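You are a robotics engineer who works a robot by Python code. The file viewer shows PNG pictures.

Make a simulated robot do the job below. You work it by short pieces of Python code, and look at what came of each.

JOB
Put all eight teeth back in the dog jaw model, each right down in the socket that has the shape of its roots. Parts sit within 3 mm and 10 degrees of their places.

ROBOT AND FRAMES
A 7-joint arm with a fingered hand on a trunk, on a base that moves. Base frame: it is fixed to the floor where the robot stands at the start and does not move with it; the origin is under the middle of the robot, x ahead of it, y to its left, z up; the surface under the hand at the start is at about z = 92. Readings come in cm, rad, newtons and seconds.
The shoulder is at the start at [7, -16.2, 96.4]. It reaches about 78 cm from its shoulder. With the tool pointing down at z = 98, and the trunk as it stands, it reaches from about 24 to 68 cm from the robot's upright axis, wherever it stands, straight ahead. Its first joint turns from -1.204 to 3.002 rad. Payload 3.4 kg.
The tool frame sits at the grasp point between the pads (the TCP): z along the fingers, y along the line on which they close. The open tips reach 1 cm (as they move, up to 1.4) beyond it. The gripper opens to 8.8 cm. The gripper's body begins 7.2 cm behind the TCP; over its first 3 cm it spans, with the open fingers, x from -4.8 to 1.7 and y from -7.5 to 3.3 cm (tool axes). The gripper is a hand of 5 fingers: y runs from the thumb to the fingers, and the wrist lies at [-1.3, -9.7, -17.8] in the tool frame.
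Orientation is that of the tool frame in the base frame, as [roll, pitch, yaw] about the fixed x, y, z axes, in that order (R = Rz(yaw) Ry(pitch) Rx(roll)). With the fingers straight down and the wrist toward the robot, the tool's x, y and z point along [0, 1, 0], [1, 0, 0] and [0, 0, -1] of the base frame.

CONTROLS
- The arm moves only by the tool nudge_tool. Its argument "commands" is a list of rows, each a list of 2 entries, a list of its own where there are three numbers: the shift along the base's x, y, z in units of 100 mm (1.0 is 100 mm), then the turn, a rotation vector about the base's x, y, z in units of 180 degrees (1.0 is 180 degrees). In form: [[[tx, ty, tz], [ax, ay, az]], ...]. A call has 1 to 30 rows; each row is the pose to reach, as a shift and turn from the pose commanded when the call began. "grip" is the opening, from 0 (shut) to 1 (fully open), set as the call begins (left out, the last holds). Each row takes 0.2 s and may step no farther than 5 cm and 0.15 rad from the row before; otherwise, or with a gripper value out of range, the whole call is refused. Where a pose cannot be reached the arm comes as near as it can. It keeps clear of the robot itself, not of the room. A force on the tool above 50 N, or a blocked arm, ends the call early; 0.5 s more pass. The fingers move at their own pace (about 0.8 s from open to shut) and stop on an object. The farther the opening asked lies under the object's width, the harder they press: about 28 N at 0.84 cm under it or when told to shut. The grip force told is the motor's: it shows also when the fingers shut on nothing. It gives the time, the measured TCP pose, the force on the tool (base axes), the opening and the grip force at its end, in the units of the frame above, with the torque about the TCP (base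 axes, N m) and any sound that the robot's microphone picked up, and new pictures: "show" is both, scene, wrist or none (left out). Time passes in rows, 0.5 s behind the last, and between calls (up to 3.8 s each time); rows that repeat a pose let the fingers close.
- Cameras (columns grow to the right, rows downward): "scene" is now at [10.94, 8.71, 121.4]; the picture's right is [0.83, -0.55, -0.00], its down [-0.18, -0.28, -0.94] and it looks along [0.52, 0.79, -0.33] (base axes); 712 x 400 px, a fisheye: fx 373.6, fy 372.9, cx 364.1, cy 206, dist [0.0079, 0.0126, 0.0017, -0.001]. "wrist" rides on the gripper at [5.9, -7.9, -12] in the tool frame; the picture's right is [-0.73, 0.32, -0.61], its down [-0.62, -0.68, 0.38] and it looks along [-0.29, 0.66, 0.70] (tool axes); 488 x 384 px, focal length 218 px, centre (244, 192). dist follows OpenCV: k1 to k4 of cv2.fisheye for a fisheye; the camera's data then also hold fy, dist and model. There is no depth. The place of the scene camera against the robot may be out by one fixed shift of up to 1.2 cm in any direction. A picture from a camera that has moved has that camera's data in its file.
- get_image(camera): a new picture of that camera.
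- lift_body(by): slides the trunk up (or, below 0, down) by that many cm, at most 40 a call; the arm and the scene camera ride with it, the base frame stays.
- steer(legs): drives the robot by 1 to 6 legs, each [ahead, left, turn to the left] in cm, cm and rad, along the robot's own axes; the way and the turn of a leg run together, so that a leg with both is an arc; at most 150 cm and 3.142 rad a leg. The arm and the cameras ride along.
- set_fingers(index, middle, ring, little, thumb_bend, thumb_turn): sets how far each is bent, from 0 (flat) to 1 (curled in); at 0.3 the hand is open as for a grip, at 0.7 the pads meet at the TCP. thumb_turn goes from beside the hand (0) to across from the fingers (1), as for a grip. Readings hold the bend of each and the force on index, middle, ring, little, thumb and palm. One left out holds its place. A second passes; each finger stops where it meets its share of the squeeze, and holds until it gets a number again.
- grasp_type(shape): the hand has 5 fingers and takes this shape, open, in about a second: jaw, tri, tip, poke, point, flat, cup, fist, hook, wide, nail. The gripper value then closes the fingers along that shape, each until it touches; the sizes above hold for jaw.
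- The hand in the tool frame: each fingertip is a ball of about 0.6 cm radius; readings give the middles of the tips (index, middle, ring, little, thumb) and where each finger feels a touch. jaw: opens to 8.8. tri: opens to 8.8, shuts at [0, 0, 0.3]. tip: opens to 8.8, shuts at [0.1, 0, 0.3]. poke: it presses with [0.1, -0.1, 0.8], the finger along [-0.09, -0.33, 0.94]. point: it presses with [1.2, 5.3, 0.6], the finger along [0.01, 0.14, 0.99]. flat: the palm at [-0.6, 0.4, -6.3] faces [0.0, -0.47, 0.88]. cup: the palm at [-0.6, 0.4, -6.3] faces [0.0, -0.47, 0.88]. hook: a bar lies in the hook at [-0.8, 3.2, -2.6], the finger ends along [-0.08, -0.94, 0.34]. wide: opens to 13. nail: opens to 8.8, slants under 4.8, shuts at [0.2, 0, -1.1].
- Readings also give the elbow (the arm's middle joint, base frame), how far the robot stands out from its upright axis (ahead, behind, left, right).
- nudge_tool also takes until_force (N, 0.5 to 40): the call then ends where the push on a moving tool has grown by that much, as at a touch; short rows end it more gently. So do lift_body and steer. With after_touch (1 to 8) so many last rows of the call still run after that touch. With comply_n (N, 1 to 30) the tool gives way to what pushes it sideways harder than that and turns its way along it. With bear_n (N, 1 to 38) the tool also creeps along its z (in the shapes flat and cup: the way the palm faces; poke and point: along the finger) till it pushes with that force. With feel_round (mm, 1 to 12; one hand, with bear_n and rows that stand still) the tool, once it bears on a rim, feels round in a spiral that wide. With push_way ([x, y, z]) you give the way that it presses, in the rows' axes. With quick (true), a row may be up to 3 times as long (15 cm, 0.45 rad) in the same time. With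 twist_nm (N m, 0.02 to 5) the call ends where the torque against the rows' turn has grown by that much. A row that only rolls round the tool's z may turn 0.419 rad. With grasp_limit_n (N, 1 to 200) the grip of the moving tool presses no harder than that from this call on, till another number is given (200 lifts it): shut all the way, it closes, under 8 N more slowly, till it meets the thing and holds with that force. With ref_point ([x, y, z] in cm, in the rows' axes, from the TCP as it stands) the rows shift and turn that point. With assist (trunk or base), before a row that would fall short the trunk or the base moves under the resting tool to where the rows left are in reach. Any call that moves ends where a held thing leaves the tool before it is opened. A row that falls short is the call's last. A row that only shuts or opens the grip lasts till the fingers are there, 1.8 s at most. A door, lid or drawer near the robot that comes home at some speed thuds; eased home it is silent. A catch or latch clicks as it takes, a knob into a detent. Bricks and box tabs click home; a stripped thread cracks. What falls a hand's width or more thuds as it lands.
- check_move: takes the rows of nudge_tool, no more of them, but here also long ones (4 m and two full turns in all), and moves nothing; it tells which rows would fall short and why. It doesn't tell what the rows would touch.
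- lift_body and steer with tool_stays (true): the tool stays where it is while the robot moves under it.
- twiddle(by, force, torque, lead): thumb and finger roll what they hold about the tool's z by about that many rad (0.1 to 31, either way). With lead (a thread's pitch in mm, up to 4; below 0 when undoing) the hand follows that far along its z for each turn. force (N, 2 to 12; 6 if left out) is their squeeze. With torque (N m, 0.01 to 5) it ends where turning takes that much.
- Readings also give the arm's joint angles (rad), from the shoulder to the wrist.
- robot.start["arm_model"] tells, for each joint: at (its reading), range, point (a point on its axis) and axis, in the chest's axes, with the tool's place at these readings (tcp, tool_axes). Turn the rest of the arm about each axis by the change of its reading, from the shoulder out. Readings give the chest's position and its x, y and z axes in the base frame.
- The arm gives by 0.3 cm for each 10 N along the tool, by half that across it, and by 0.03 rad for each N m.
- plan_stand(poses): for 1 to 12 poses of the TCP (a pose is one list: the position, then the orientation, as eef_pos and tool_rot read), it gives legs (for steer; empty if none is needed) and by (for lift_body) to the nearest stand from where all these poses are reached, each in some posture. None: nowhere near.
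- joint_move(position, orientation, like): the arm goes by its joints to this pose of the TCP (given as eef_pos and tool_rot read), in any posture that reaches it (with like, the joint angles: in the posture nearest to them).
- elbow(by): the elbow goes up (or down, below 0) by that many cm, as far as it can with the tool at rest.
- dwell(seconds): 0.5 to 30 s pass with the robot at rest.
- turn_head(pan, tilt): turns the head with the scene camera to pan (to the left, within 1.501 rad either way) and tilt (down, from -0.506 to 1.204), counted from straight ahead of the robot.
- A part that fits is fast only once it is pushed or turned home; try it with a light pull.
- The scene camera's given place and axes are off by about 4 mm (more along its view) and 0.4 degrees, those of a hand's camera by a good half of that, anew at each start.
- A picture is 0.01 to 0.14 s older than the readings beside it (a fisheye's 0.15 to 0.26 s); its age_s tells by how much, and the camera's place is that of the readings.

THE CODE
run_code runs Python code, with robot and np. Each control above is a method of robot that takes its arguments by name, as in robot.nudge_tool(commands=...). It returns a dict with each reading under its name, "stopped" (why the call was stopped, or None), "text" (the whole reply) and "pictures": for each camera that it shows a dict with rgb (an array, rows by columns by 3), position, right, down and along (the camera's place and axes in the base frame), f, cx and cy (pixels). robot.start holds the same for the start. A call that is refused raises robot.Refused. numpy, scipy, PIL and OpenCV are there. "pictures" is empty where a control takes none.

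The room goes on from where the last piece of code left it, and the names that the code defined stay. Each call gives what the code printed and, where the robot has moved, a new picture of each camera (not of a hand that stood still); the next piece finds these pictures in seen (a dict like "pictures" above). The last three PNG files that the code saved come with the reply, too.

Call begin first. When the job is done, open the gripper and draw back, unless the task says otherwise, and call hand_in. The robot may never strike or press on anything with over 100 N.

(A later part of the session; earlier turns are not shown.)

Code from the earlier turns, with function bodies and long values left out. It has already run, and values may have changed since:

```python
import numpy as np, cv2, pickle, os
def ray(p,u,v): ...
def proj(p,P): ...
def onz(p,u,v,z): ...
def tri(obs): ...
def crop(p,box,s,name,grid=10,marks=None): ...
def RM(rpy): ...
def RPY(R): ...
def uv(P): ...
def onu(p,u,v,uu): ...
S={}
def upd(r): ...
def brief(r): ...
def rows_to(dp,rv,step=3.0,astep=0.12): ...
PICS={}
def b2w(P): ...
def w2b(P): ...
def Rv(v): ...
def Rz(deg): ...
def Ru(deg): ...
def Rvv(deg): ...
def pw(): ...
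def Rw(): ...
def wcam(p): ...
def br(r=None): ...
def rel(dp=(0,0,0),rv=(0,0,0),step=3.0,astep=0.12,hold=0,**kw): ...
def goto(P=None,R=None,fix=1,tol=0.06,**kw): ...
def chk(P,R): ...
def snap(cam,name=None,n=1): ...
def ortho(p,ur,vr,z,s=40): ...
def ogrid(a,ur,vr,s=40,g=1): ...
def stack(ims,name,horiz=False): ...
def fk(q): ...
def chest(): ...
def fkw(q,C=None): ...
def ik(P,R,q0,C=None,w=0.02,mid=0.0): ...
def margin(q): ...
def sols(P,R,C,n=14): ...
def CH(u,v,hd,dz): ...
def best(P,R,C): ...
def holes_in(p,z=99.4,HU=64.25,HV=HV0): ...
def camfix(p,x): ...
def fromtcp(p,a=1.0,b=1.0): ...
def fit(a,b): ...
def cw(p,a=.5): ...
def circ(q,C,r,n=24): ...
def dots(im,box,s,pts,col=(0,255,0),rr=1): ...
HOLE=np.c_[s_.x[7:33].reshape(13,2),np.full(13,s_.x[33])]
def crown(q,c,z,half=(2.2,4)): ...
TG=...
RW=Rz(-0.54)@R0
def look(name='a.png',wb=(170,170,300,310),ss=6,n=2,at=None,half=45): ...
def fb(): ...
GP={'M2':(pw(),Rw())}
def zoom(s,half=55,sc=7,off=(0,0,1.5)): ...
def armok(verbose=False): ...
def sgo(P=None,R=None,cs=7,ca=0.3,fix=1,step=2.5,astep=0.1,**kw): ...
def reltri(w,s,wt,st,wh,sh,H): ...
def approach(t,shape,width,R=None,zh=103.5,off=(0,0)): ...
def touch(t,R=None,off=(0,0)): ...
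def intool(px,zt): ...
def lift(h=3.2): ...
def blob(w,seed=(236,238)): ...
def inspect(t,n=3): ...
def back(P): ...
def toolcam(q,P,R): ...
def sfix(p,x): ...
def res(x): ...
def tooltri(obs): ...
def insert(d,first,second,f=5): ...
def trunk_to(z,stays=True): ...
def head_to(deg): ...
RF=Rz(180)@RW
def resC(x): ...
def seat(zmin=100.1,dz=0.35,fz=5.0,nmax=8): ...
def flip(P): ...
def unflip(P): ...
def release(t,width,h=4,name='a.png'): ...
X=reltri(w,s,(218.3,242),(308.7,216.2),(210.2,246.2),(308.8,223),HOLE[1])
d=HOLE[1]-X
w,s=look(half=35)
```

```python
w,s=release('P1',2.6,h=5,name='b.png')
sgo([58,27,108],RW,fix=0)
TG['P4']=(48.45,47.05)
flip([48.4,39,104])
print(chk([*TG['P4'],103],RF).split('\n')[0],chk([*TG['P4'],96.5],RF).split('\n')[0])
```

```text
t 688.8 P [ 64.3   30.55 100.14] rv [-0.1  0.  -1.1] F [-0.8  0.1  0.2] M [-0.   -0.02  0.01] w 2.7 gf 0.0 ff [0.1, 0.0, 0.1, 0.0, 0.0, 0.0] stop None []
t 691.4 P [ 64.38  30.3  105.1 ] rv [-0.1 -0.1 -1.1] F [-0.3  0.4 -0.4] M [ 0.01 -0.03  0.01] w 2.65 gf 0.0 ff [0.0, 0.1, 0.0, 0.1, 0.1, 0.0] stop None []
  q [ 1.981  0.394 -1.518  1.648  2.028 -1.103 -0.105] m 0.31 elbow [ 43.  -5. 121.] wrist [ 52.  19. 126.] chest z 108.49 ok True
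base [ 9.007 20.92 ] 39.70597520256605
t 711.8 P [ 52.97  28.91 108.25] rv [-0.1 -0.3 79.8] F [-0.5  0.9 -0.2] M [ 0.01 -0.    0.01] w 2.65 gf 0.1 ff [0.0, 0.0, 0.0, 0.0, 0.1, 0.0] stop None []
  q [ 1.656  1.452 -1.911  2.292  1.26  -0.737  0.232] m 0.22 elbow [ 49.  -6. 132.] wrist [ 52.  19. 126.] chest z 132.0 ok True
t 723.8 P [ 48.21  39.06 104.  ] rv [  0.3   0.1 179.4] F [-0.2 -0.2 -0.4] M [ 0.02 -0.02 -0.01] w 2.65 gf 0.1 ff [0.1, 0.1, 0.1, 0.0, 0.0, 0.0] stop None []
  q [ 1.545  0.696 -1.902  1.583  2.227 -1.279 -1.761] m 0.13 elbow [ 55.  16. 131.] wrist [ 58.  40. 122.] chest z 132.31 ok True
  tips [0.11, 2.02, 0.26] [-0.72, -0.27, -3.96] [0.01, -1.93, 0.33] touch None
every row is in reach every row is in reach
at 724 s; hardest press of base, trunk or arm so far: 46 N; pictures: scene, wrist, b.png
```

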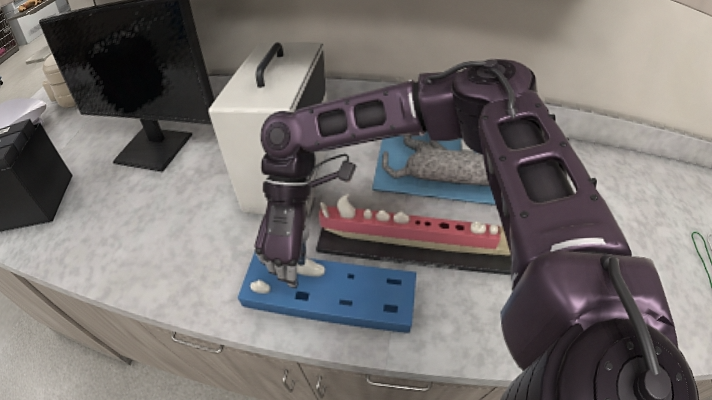

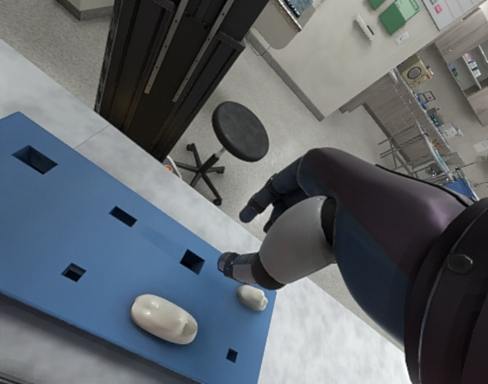

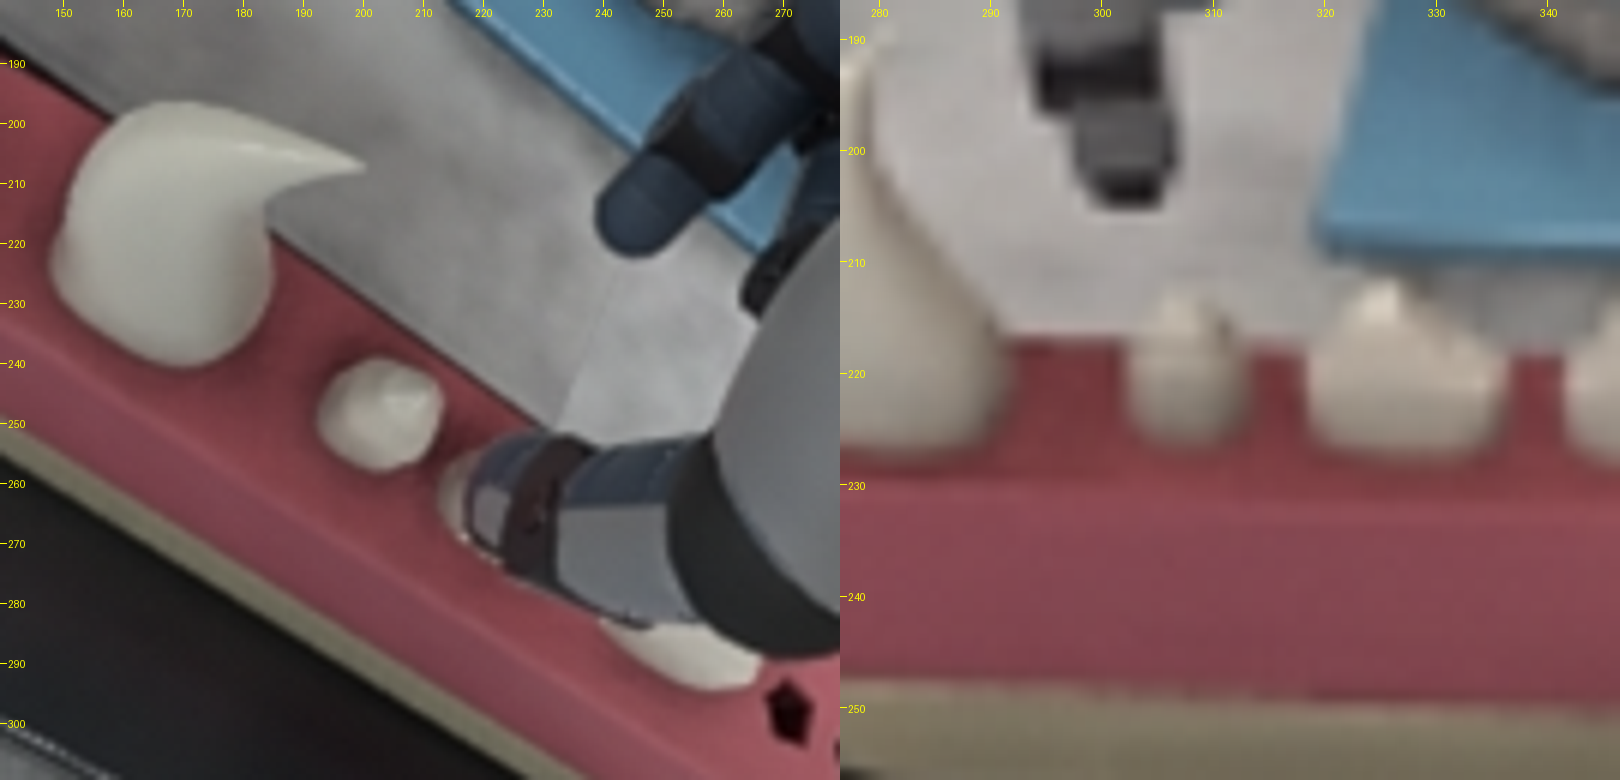

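```python
m,_=tri([(cw(PICS['b2']),162,145),(cw(PICS['b3']),197,174),(cw(PICS['b1']),106,98)]); m2,_=tri([(cw(PICS['b2']),49,57),(cw(PICS['b3']),101,100),(cw(PICS['b4']),154,87)]); print(m,m2)
if min(m[0],m2[0])>67.5:
    approach('P4','tri',3.0,RF,zh=102.5); armok(True)
    touch('P4',RF)
    w,s=look(half=35); b_=blob(w); print(b_,intool(b_[0],0.45))
```

```text
[67.637 43.475 93.059] [67.434 58.036 92.765]
at 724 s; hardest press of base, trunk or arm so far: 46 N; pictures: none, as the robot has not moved
```

```python
sgo([48.45,43,102.5],RF,fix=0,cs=3)
approach('P4','tri',3.0,RF,zh=102); armok(True)
touch('P4',RF); armok(True)
w,s=look(half=35); b_=blob(w); print(b_,intool(b_[0],0.45))
```

```text
t 731.6 P [48.52 47.01 98.02] rv [ -0.1   0.  179.6] F [-0.4 -0.3 -0.1] M [ 0.02 -0.02  0.02] w 3.02 gf 0.1 ff [0.0, 0.1, 0.1, 0.1, 0.0, 0.1] stop None []
  q [ 1.422  0.375 -1.944  1.133  2.299 -1.278 -1.923] m 0.14 elbow [ 53.  25. 127.] wrist [ 58.  48. 116.] chest z 132.44 ok True
t 733.2 P [48.47 46.99 96.96] rv [  0.2  -0.5 179.2] F [ 1.2 -0.4 -0.1] M [-0.01  0.01  0.01] w 3.02 gf 0.1 ff [0.0, 0.1, 0.1, 0.1, 0.1, 0.0] stop None []
t 735.4 P [48.49 46.91 96.6 ] rv [  0.   -0.5 179.1] F [ 0.1 -0.2  0. ] M [-0.   -0.01  0.  ] w 3.01 gf 0.1 ff [0.1, 0.0, 0.0, 0.0, 0.0, 0.0] stop stopped in row 9: the force on the tool changed by as much as was asked; the commanded pose now lies on the row's line, as far along as the tool got []
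  tips [0.7, 2.14, 0.3] [-0.71, 2.08, 0.28] [-0.03, -2.19, 0.21] touch None
  q [ 1.386  0.372 -1.932  1.107  2.286 -1.264 -1.943] m 0.15 elbow [ 53.  25. 126.] wrist [ 58.  48. 114.] chest z 132.44 ok True
(array([243.5, 191.5]), (np.int64(0), np.int64(487), np.int64(0), np.int64(383))) [1.003 3.81  0.45 ]
at 735 s; hardest press of base, trunk or arm so far: 46 N; pictures: scene, wrist, a.png
```

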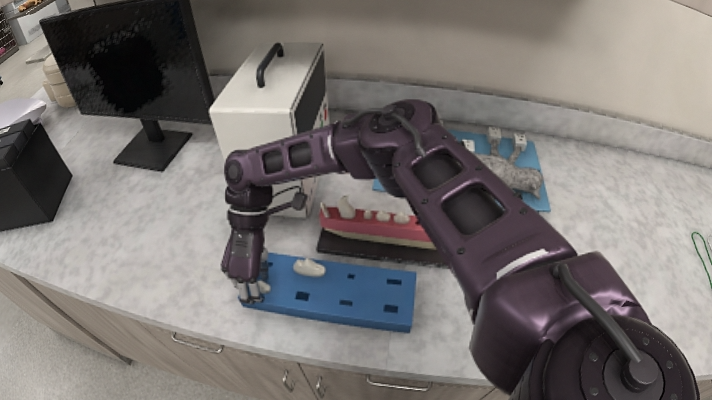

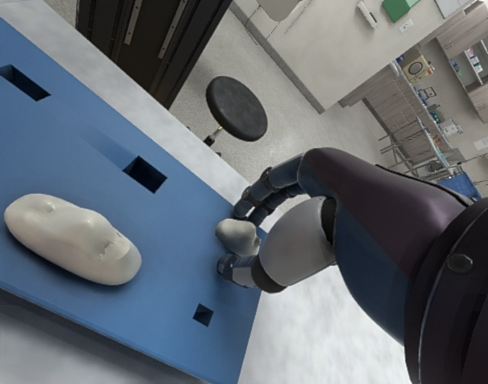

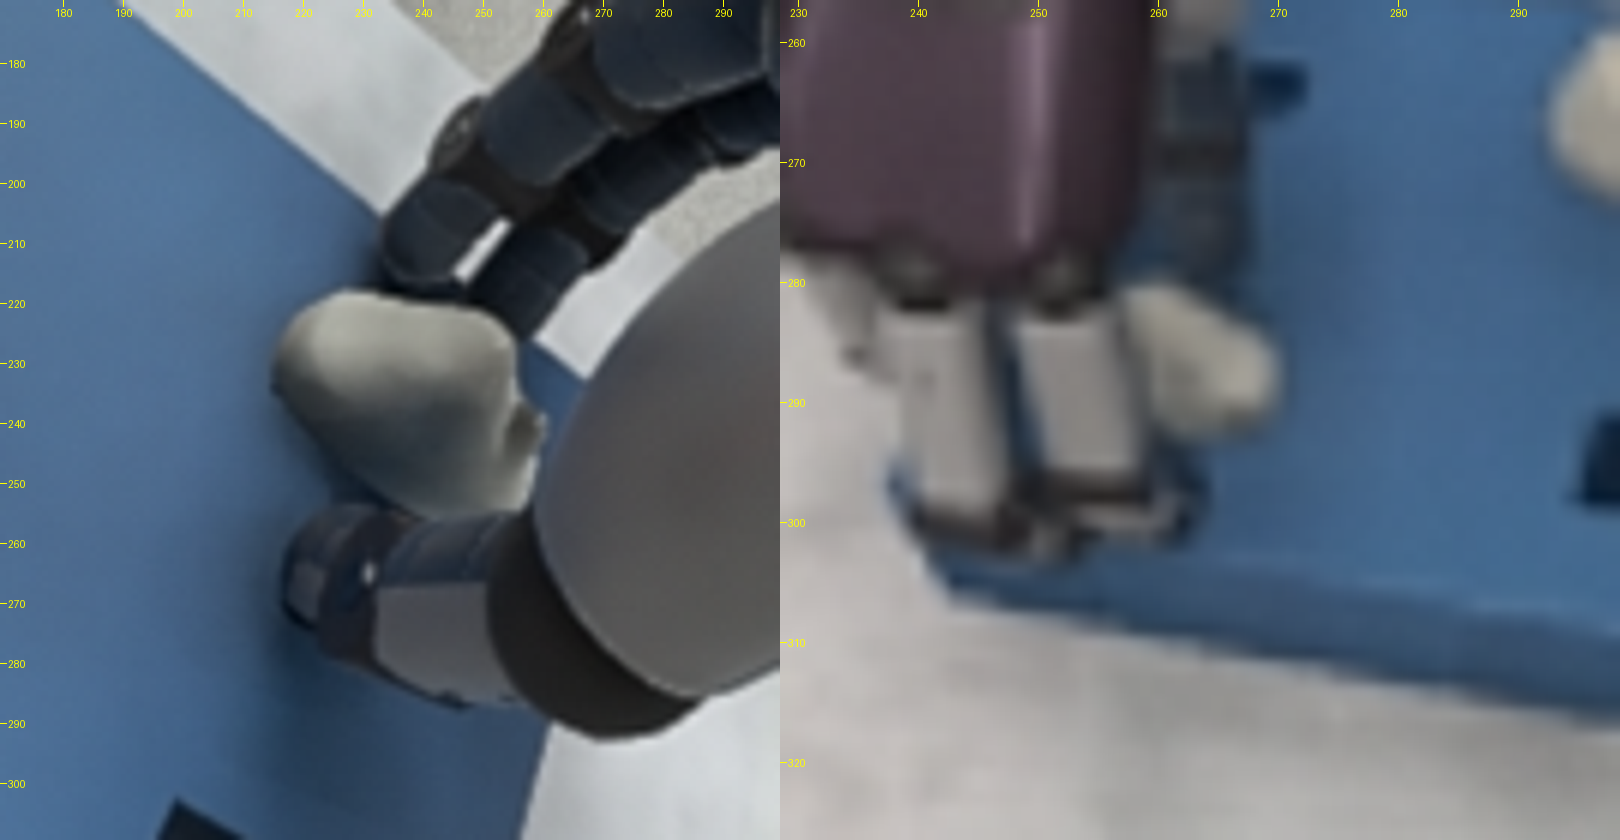

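```python
r=rel([0,0.05,-0.02],grip=0.0,grasp_limit_n=7,hold=7); br(); fb()
PICS['gP4']=snap('wrist',None,2); GP['P4']=(pw(),Rw())
lift(4.6); armok(True)
PICS['hP4']=snap('wrist',None,2)
stack([crop(PICS['gP4'],(170,170,300,310),6,None),crop(PICS['hP4'],(170,170,300,310),6,None)],'a.png',True)
```

```text
t 737.5 P [48.53 46.88 96.58] rv [  0.   -0.5 179.2] F [-0.7 -0.7  1.4] M [0.04 0.   0.  ] w 1.09 gf 6.7 ff [3.4, 3.7, 0.1, 0.0, 7.7, 0.0] stop None []
  tips [0.73, 0.99, 0.34] [-0.73, 1.05, 0.31] [0.02, -1.32, 0.12] touch [[0.66, 0.57, 0.35], [-0.73, 0.68, 0.43], None, None, [0.0, -1.02, 0.42]]
t 739.5 P [48.53 47.   97.68] rv [  0.2  -0.5 179.2] F [-1.7 -0.5 -1. ] M [ 0.03  0.01 -0.01] w 1.08 gf 7.0 ff [3.5, 3.7, 0.0, 0.0, 5.9, 0.0] stop None []
  tips [0.73, 0.99, 0.34] [-0.73, 1.05, 0.31] [0.03, -1.28, 0.32] touch [[0.7, 0.64, 0.34], [-0.76, 0.74, 0.37], None, None, [0.04, -0.83, 0.32]]
t 741.2 P [ 48.53  46.86 101.3 ] rv [  0.   -0.7 179.2] F [ 0.2 -0.  -0.3] M [ 0.01 -0.01  0.01] w 1.07 gf 7.1 ff [3.2, 3.2, 0.0, 0.0, 6.5, 0.0] stop None []
  tips [0.73, 0.99, 0.34] [-0.82, 0.96, 0.3] [0.03, -1.28, 0.32] touch [[0.72, 0.59, 0.28], [-0.77, 0.63, 0.43], None, None, [-0.03, -0.97, 0.23]]
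  q [ 1.468  0.419 -1.894  1.213  2.283 -1.306 -1.855] m 0.11 elbow [ 53.  24. 129.] wrist [ 58.  48. 119.] chest z 132.44 ok True
at 741 s; hardest press of base, trunk or arm so far: 46 N; pictures: scene, wrist, a.png
```

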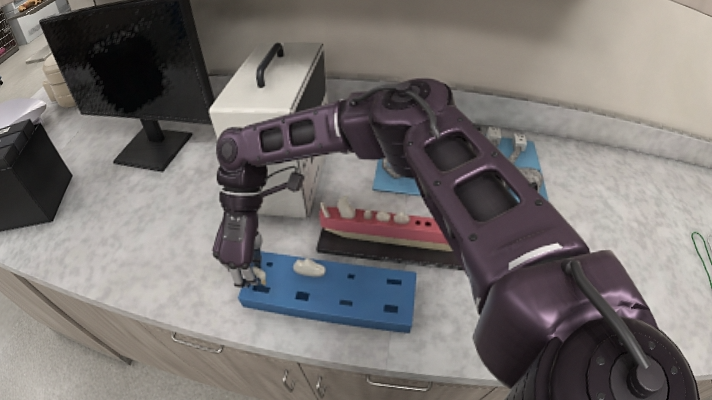

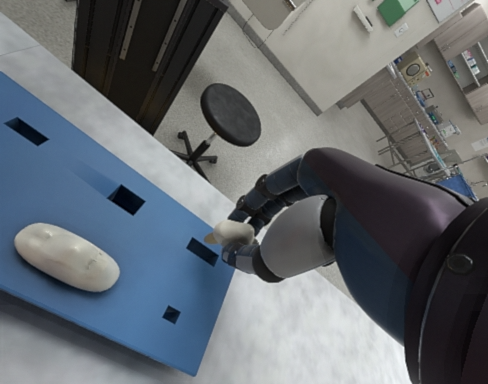

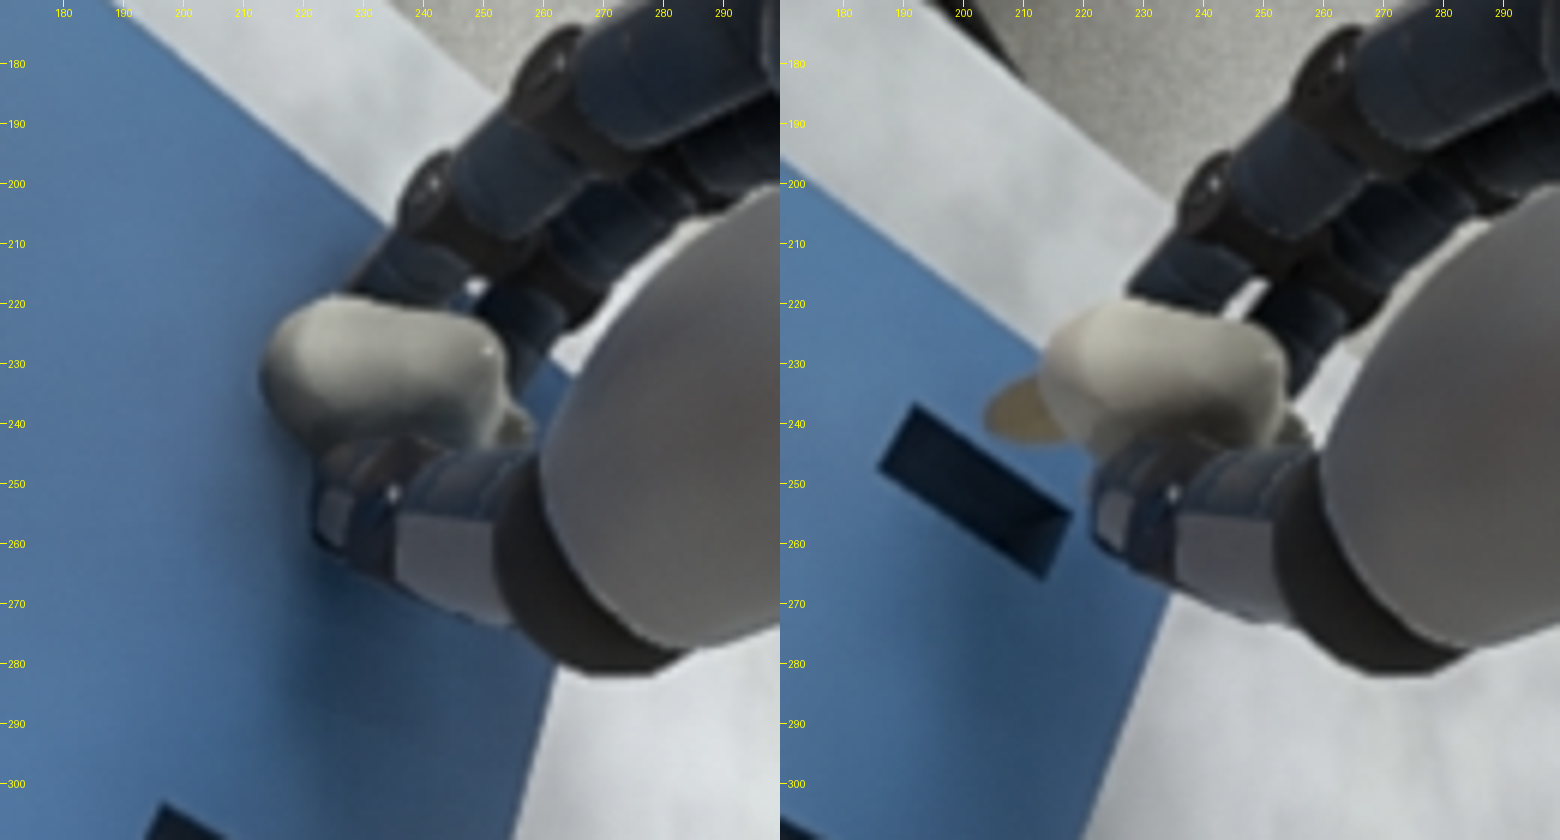

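```python
sgo([48.3,44,104],Rz(177)@RW,fix=0)
unflip([48.5,37,105])
inspect('P4')
```

```text
t 751.6 P [ 52.99  28.88 108.16] rv [-0.2  0.1 79.1] F [ 0.2 -0.   0. ] M [-0.01 -0.04 -0.02] w 1.2 gf 7.0 ff [4.0, 2.9, 0.1, 0.0, 6.9, 0.1] stop None []
  tips [0.73, 0.99, 0.34] [-0.69, 1.04, 0.28] [0.12, -1.3, 0.15] touch [[0.68, 0.62, 0.27], [-0.69, 0.59, 0.47], None, None, [0.11, -0.92, 0.28]]
base [ 8.678 20.913] -0.458366236104659
t 764.9 P [ 53.04  28.51 108.03] rv [ 0.2  0.1 78.6] F [ 0.4  0.6 -0.5] M [0.02 0.05 0.  ] w 1.06 gf 6.8 ff [3.3, 3.3, 0.0, 0.0, 6.7, 0.0] stop None []
  tips [0.73, 0.99, 0.34] [-0.69, 1.04, 0.28] [-0.01, -1.32, 0.16] touch [[0.71, 0.64, 0.26], [-0.73, 0.58, 0.49], None, None, [-0.01, -0.88, 0.32]]
  q [ 2.011  0.412 -1.587  1.676  2.056 -1.042 -0.105] m 0.37 elbow [ 42.  -5. 122.] wrist [ 52.  19. 126.] chest z 109.31 ok True
t 781.2 P [ 38.96  22.91 129.77] rv [79.1 36.7 40. ] F [-0.6 -0.1  0.3] M [-0.02 -0.01 -0.01] w 1.05 gf 6.9 ff [3.2, 3.3, 0.0, 0.0, 6.5, 0.0] stop None []
  q [ 1.676  0.745 -0.881  1.936  2.587 -0.838  1.056] m 0.28 elbow [ 40. -15. 113.] wrist [ 46.   4. 130.] chest z 108.9 ok True
  tips [0.73, 0.99, 0.34] [-0.69, 1.04, 0.28] [-0.01, -1.32, 0.16] touch [[0.71, 0.62, 0.32], [-0.7, 0.61, 0.43], None, None, [0.04, -0.8, 0.3]]
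at 781 s; hardest press of base, trunk or arm so far: 46 N; pictures: scene, wrist, a.png
```

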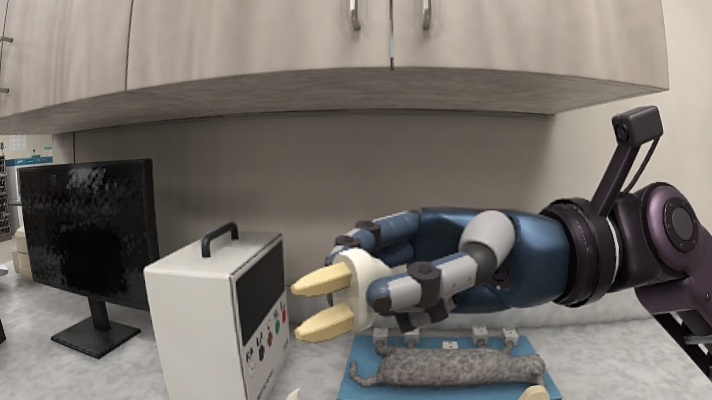

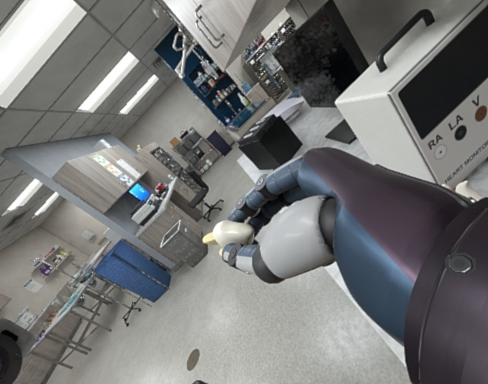

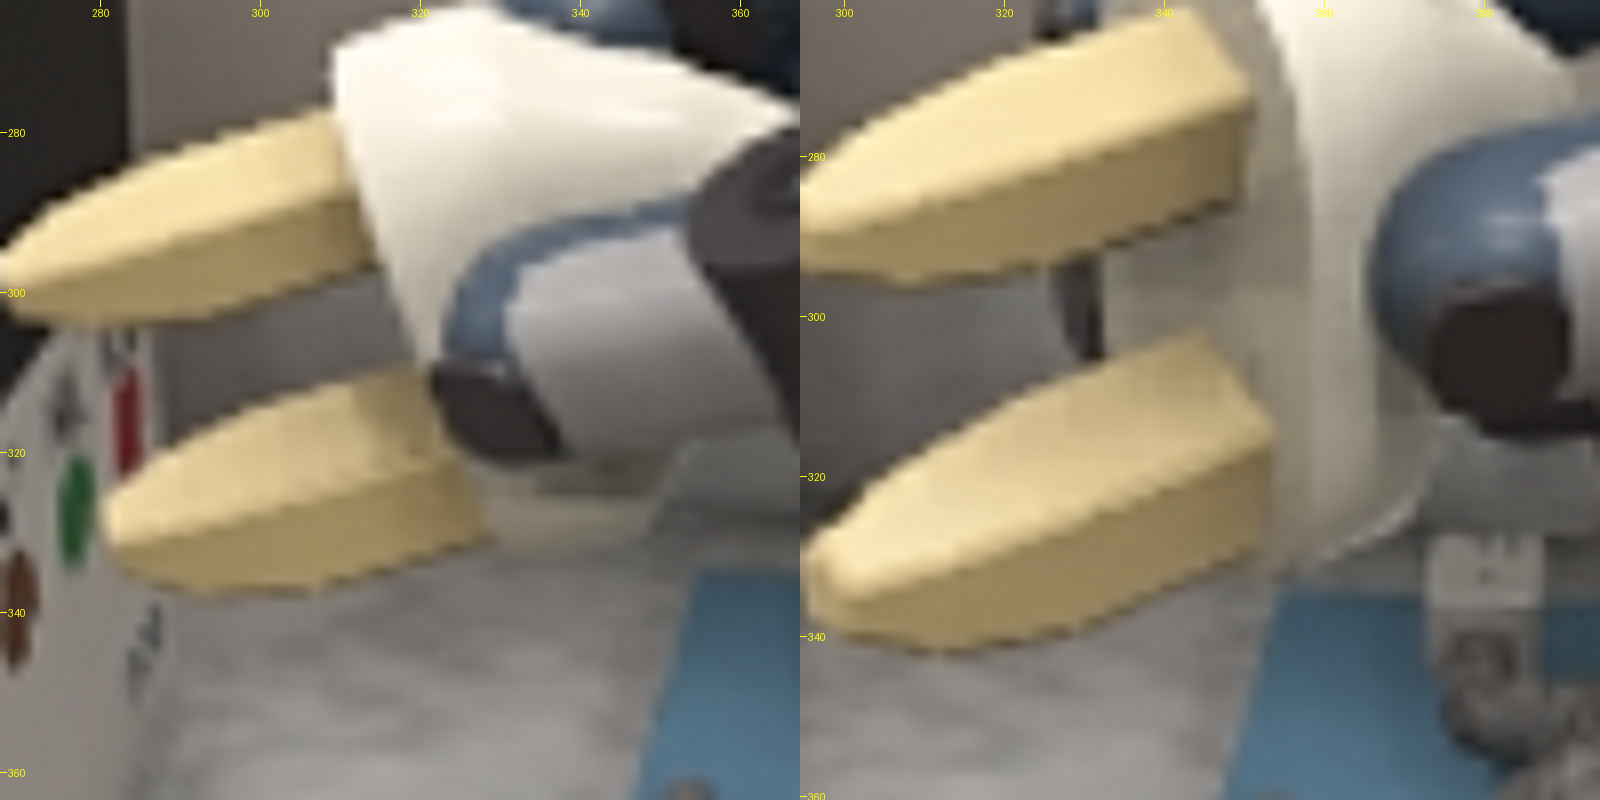

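```python
back([60,20,107.5])
goto([64.4,20.45,105.5],RW,step=1.5,fix=0)
goto([64.4,20.45,103.8],RW,step=0.8,until_force=4); br(); fb(); armok(True)
w,s=look(half=35)
```

```text
t 791.6 P [ 60.21  20.05 107.45] rv [ 0.1  0.2 -0.5] F [-0.3  0.2  0. ] M [-0.01  0.04 -0.01] w 1.13 gf 7.2 ff [3.6, 3.3, 0.0, 0.0, 6.7, 0.1] stop None []
  q [ 2.297  0.379 -1.953  1.759  1.583 -1.215  1.367] m 0.20 elbow [ 39.  -4. 128.] wrist [ 51.  19. 125.] chest z 109.01 ok True
  tips [0.65, 1.02, 0.39] [-0.72, 1.12, 0.36] [-0.16, -1.3, 0.23] touch [[0.69, 0.52, 0.44], [-0.8, 0.61, 0.23], None, None, [-0.09, -0.78, 0.31]]
t 795.1 P [ 64.51  20.42 103.78] rv [-0.1  0.  -0.6] F [ 0.6 -0.5 -0.2] M [-0.01  0.03  0.02] w 1.21 gf 7.1 ff [4.2, 2.7, 0.0, 0.1, 7.1, 0.1] stop None []
  tips [0.68, 0.97, 0.26] [-0.66, 0.97, 0.34] [-0.06, -1.3, 0.21] touch [[0.72, 0.55, 0.3], [-0.78, 0.55, 0.29], None, None, [0.03, -0.96, 0.32]]
  q [ 2.187  0.328 -2.     1.63   1.508 -1.136  1.326] m 0.28 elbow [ 41.  -3. 125.] wrist [ 55.  19. 122.] chest z 108.97 ok True
at 795 s; hardest press of base, trunk or arm so far: 46 N; pictures: scene, wrist, a.png
```

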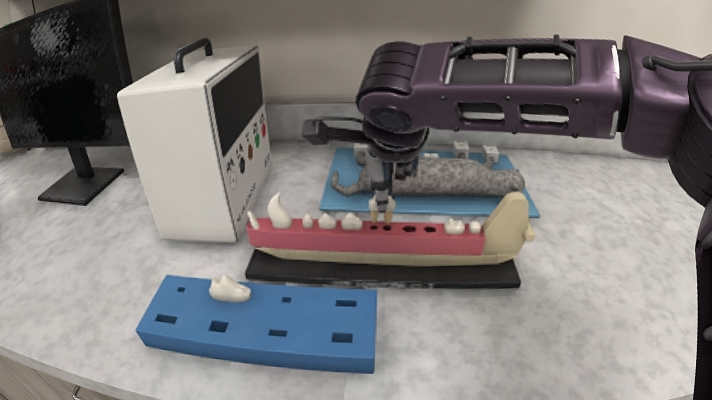

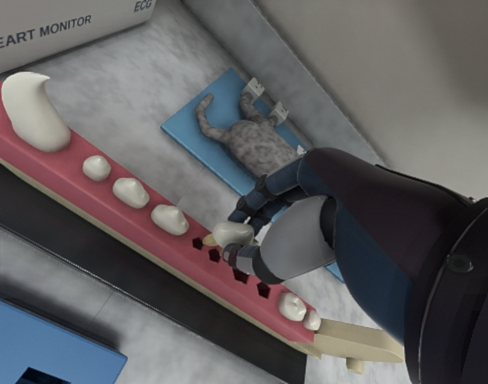

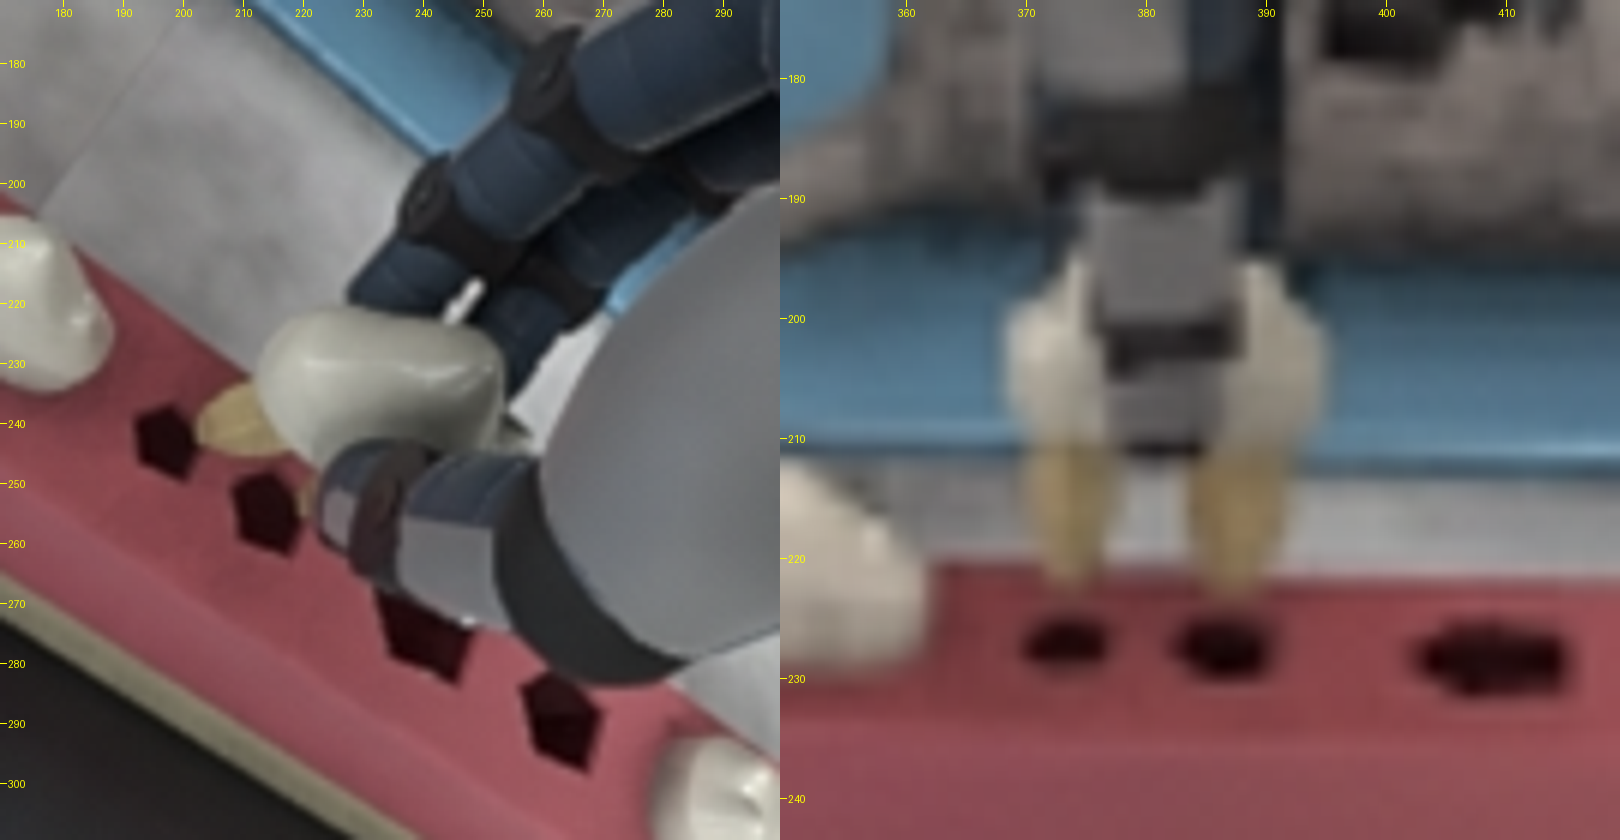

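```python
X=reltri(w,s,(203.9,240),(374,222),(197.2,243),(373.5,227.2),HOLE[6])
d=HOLE[6]-X; print('in tool',Rw().T@(X-pw()))
if np.abs(d[:2]).max()<0.4:
    r=rel([d[0],d[1],-0.25],step=0.3); br()
    r=rel([0,0,-2.0],step=0.18,until_force=3.5); br()
    if not r['stopped']: seat(zmin=100.2,fz=4)
w,s=look(half=35)
```

```text
hole px resid [0.2 0. ] [3.5 4.6] tip-hole [ 0.11 -0.08  0.85] [array([-0.4, -0. ]), array([ 0.2, -0.1])]
in tool [ 0.946 -0.019  3.801]
t 795.7 P [ 64.37  20.51 103.57] rv [-0.1  0.  -0.6] F [-0.5  0.4  0.2] M [-0.02  0.01  0.03] w 1.16 gf 7.4 ff [4.3, 2.6, 0.0, 0.0, 7.0, 0.0] stop None []
t 798.6 P [ 64.41  20.43 101.5 ] rv [ 0.1 -0.1 -0.6] F [ 0.8 -0.3 -0.2] M [-0.01 -0.07  0.02] w 1.02 gf 6.7 ff [4.0, 3.4, 0.0, 0.0, 5.9, 0.1] stop None []
t 800.1 P [ 64.53  20.48 101.29] rv [ 0.1  0.  -0.6] F [ 0.3  0.4 -0.2] M [0.05 0.01 0.01] w 0.98 gf 6.9 ff [3.8, 3.1, 0.1, 0.0, 6.0, 0.1] stop None []
t 801.5 P [ 64.42  20.54 100.91] rv [ 0.1  0.  -0.6] F [-0.4  0.5  0.3] M [ 0.03  0.   -0.02] w 1.04 gf 6.2 ff [4.6, 3.2, 0.1, 0.0, 6.8, 0.0] stop None []
t 803.0 P [ 64.39  20.55 100.5 ] rv [-0.1  0.  -0.6] F [0.9 0.7 1. ] M [ 0.03 -0.03  0.  ] w 1.09 gf 6.9 ff [3.9, 4.0, 0.1, 0.0, 6.5, 0.0] stop None []
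t 804.4 P [ 64.58  20.45 100.4 ] rv [ 0.1 -0.3 -0.4] F [1.5 3.1 4. ] M [-0.02  0.   -0.01] w 1.17 gf 6.6 ff [4.0, 4.8, 0.0, 0.0, 7.2, 0.0] stop None []
t 806.0 P [ 64.45  20.51 100.19] rv [ 0.1 -0.4 -0.6] F [ 1.9 -0.   9.2] M [ 0.    0.02 -0.01] w 1.17 gf 7.1 ff [4.5, 5.1, 0.0, 0.1, 8.4, 0.0] stop None []
  tips [0.79, 1.0, 0.25] [-0.66, 0.97, 0.34] [0.03, -1.25, 0.17] touch [[0.71, 0.57, 0.31], [-0.72, 0.63, 0.32], None, None, [-0.01, -0.92, 0.32]]
at 806 s; hardest press of base, trunk or arm so far: 46 N; pictures: scene, wrist, a.png
```

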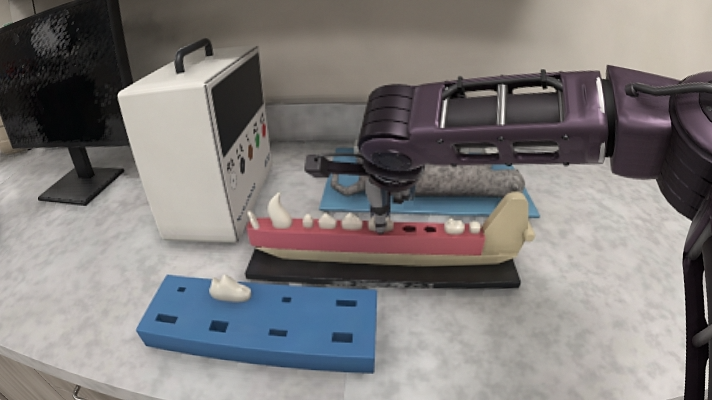

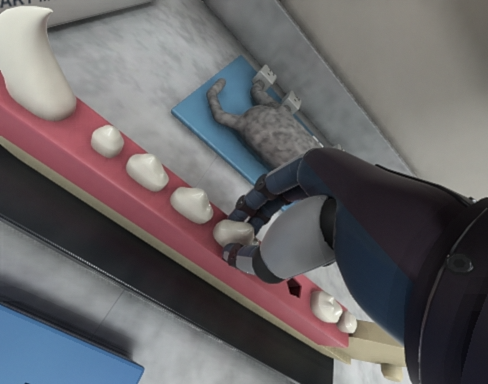

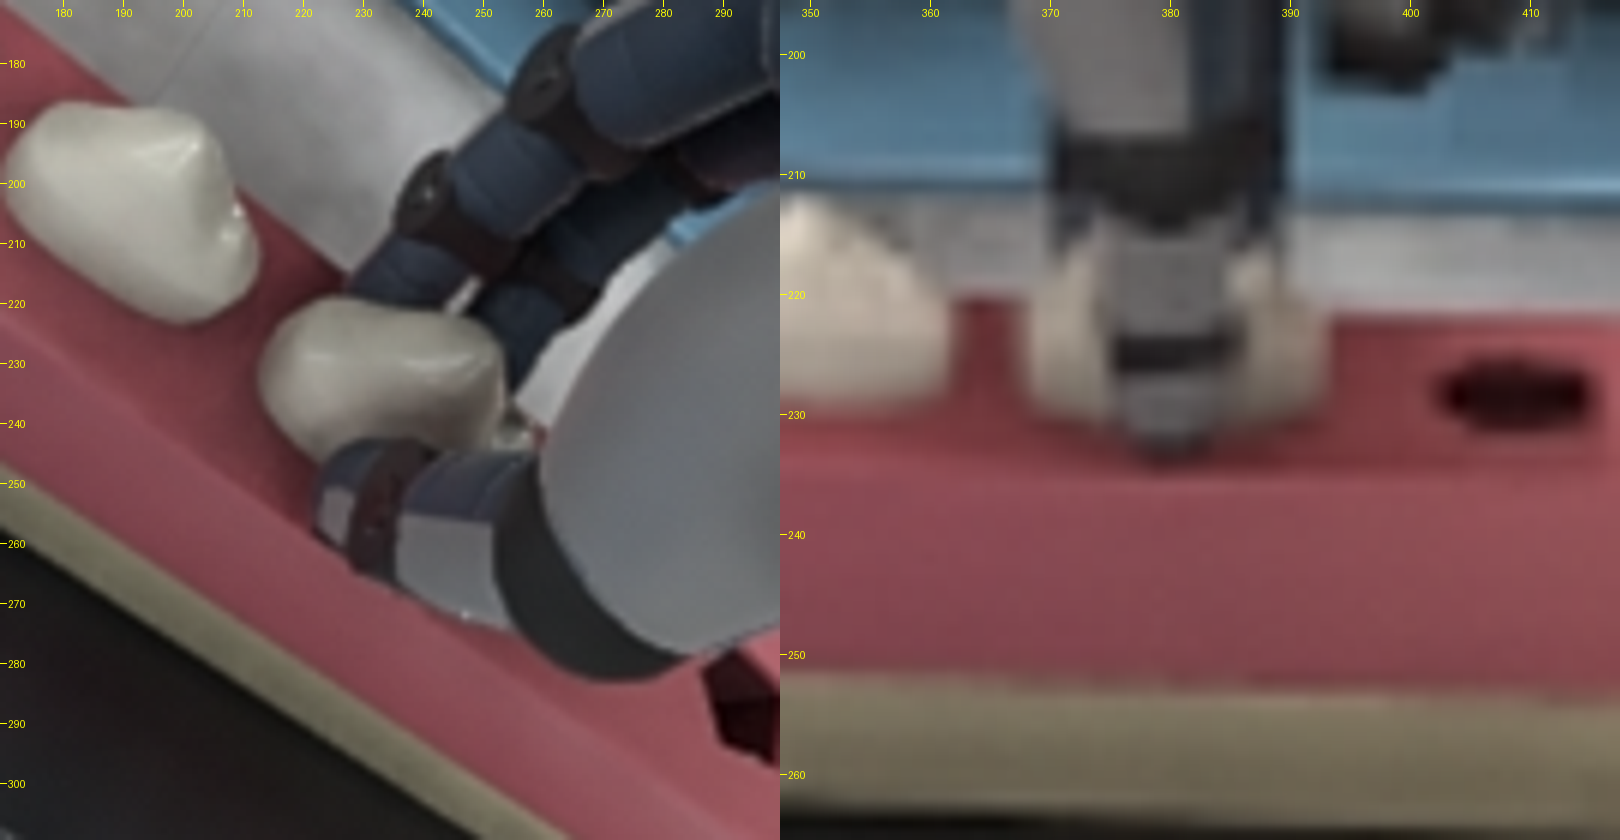

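```python
w,s=release('P4',3.1,h=4.5,name='b.png')
TG['M1']=(53.68,39.5)
sgo([56,24,107],RW,fix=0); trunk_to(114)
print(chk([*TG['M1'],103],RW).split('\n')[0],chk([*TG['M1'],96.5],RW).split('\n')[0])
approach('M1','tri',3.7); armok(True)
touch('M1')
w,s=look(half=35,wb=(160,160,310,310),ss=5.5)
```

```text
t 807.5 P [ 64.48  20.57 100.23] rv [ 0.1 -0.1 -0.6] F [-0.1 -0.9 -0.2] M [-0.03 -0.    0.01] w 3.21 gf 0.0 ff [0.1, 0.1, 0.0, 0.0, 0.0, 0.0] stop None []
t 809.8 P [ 64.48  20.56 104.76] rv [ 0.2 -0.1 -0.6] F [-0.2 -0.5 -0.1] M [ 0.02  0.01 -0.01] w 3.21 gf 0.1 ff [0.0, 0.1, 0.0, 0.1, 0.0, 0.0] stop None []
every row is in reach every row is in reach
t 821.3 P [53.45 39.47 97.87] rv [ 0.1  0.  -0.6] F [0.2 0.1 0. ] M [ 0.01  0.03 -0.04] w 3.73 gf 0.0 ff [0.1, 0.1, 0.0, 0.1, 0.0, 0.0] stop None []
  q [ 1.918 -0.188 -1.845  1.618  1.262 -1.381  1.883] m 0.03 elbow [ 44.  13. 123.] wrist [ 44.  38. 116.] chest z 113.95 ok True
t 822.5 P [53.62 39.53 96.99] rv [-0.1  0.  -0.6] F [-0.5  0.1  0.1] M [-0.   -0.02 -0.03] w 3.73 gf 0.2 ff [0.1, 0.0, 0.0, 0.0, 0.0, 0.1] stop None []
t 824.6 P [53.86 39.33 96.59] rv [ 0.1  0.  -0.6] F [-0.2 -0.5  1.6] M [ 0.02  0.06 -0.01] w 3.73 gf 0.0 ff [0.0, 0.0, 0.0, 0.0, 2.1, 0.1] stop stopped in row 8: the force on the tool changed by as much as was asked; the commanded pose now lies on the row's line, as far along as the tool got []
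  tips [0.87, 2.49, 0.31] [-0.79, 2.47, 0.32] [0.05, -2.48, 0.22] touch [None, None, None, None, [0.26, -2.78, 0.98]]
at 825 s; hardest press of base, trunk or arm so far: 46 N; pictures: scene, wrist, b.png, a.png
```

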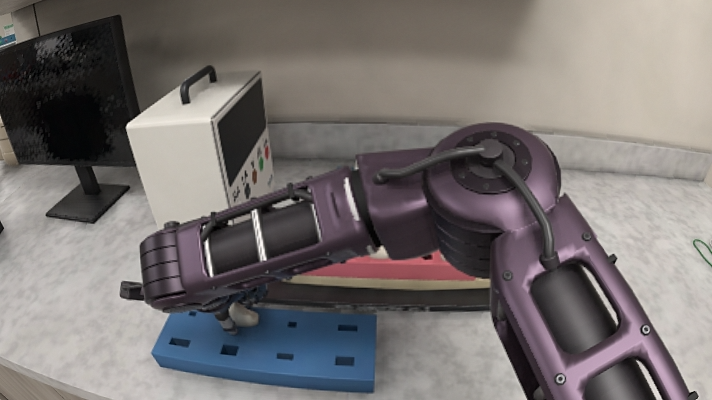

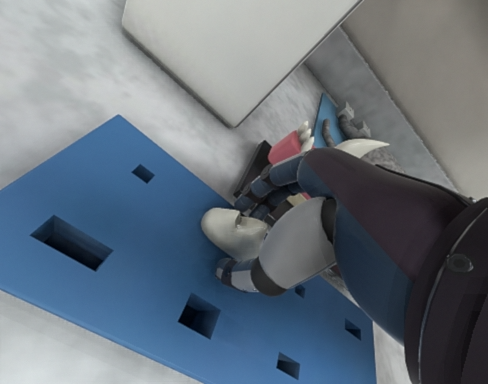

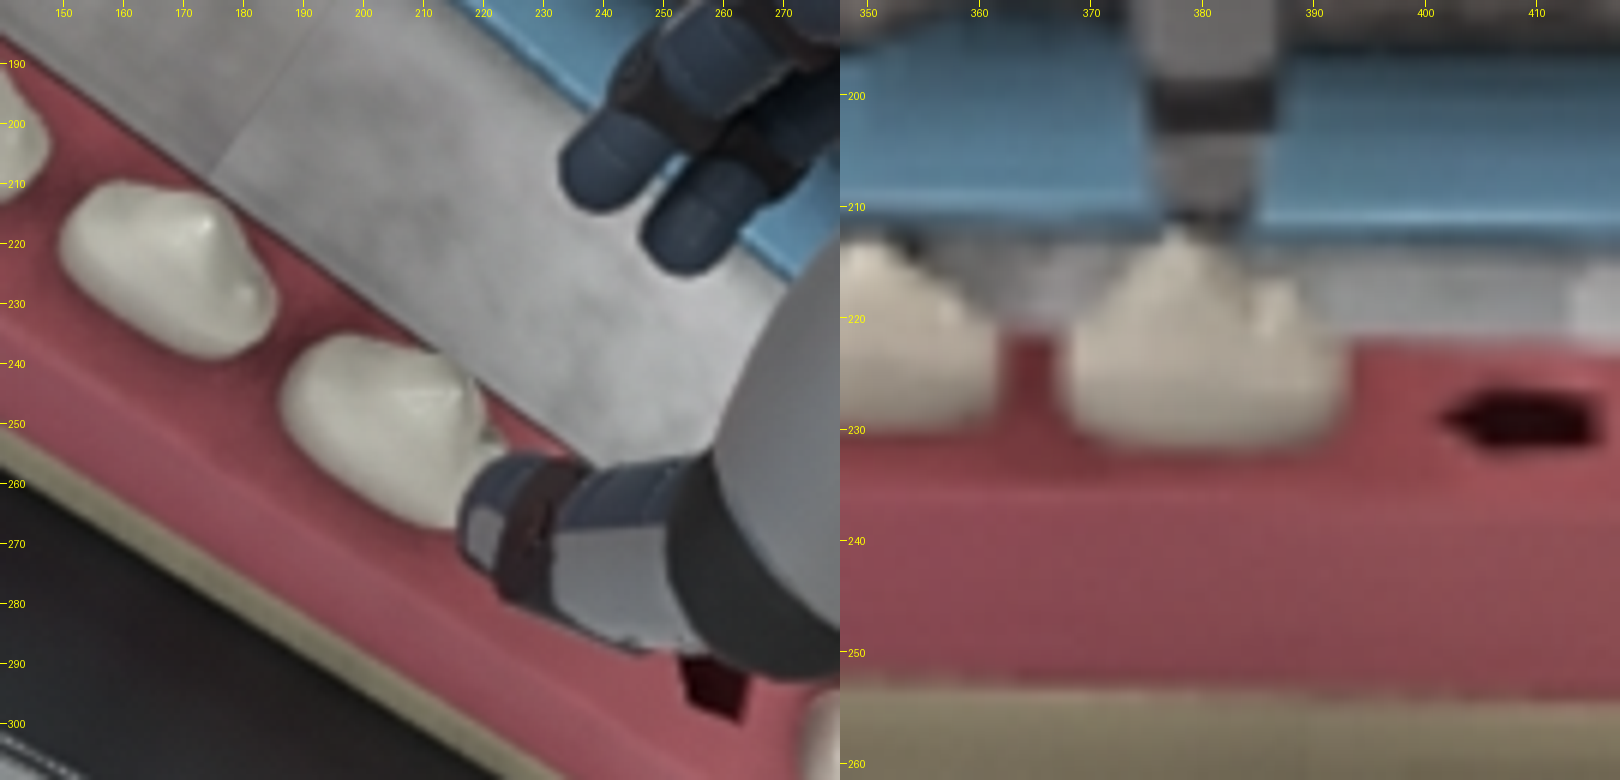

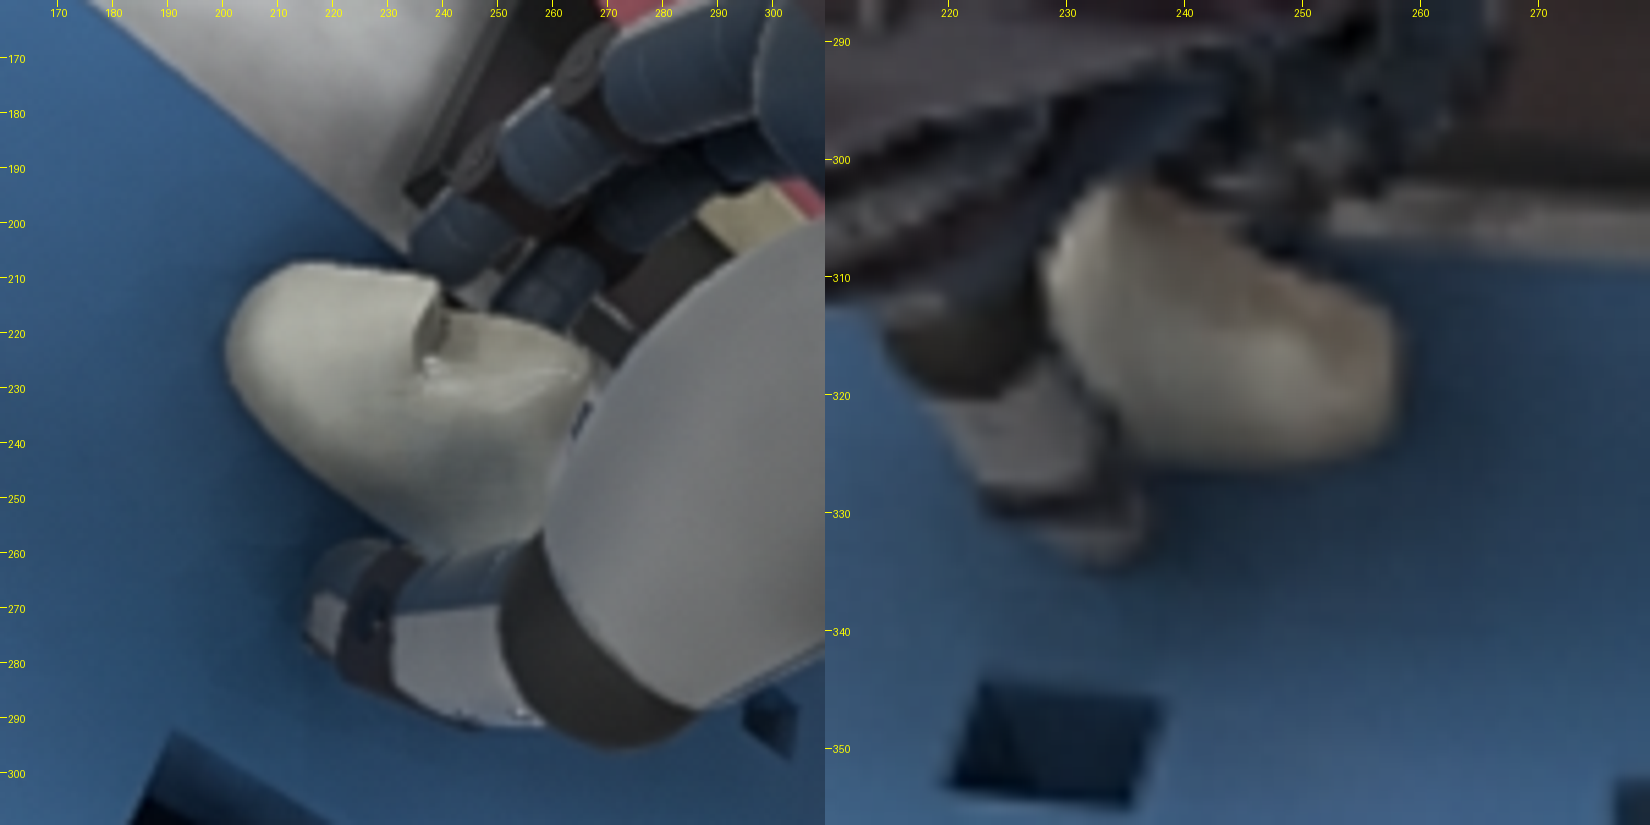

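```python
r=rel([-0.08,0.05,0.04],grip=0.0,grasp_limit_n=9,hold=7); br(); fb()
PICS['gM1']=snap('wrist',None,2); GP['M1']=(pw(),Rw())
lift(5.0); armok(True)
PICS['hM1']=snap('wrist',None,2)
stack([crop(PICS['gM1'],(160,160,310,310),5.5,None),crop(PICS['hM1'],(160,160,310,310),5.5,None)],'a.png',True)
```

```text
t 826.4 P [53.83 39.37 96.62] rv [-0.1  0.  -0.6] F [ 0.1  0.7 -0.5] M [ 0.01 -0.    0.01] w 1.89 gf 8.8 ff [4.0, 4.6, 0.0, 0.1, 8.9, 0.0] stop None []
  tips [0.69, 1.49, 0.26] [-0.68, 1.57, 0.38] [0.03, -1.41, 0.24] touch [[0.81, 1.1, 0.31], [-0.69, 1.28, 0.32], None, None, [0.04, -1.13, 0.32]]
t 828.2 P [53.76 39.53 97.82] rv [ 0.1  0.  -0.6] F [ 0.7 -0.3  0.3] M [-0.01  0.    0.01] w 1.89 gf 9.6 ff [3.8, 4.7, 0.0, 0.0, 8.7, 0.1] stop None []
  tips [0.69, 1.49, 0.26] [-0.68, 1.57, 0.38] [0.03, -1.41, 0.24] touch [[0.91, 1.04, 0.33], [-0.73, 1.16, 0.3], None, None, [0.07, -0.99, 0.21]]
t 830.3 P [ 53.88  39.7  101.58] rv [-0.1  0.  -0.6] F [-0.5  0.3 -0.5] M [-0.01  0.02  0.  ] w 1.72 gf 8.8 ff [4.1, 4.0, 0.0, 0.0, 8.2, 0.0] stop None []
  tips [0.69, 1.49, 0.26] [-0.73, 1.54, 0.27] [0.09, -1.61, 0.32] touch [[0.89, 1.11, 0.35], [-0.86, 1.12, 0.29], None, None, [0.0, -1.12, 0.36]]
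  q [ 1.976 -0.176 -1.782  1.585  1.328 -1.412  1.81 ] m 0.00 elbow [ 43.  13. 125.] wrist [ 44.  39. 119.] chest z 113.94 ok True
at 830 s; hardest press of base, trunk or arm so far: 46 N; pictures: scene, wrist, a.png
```

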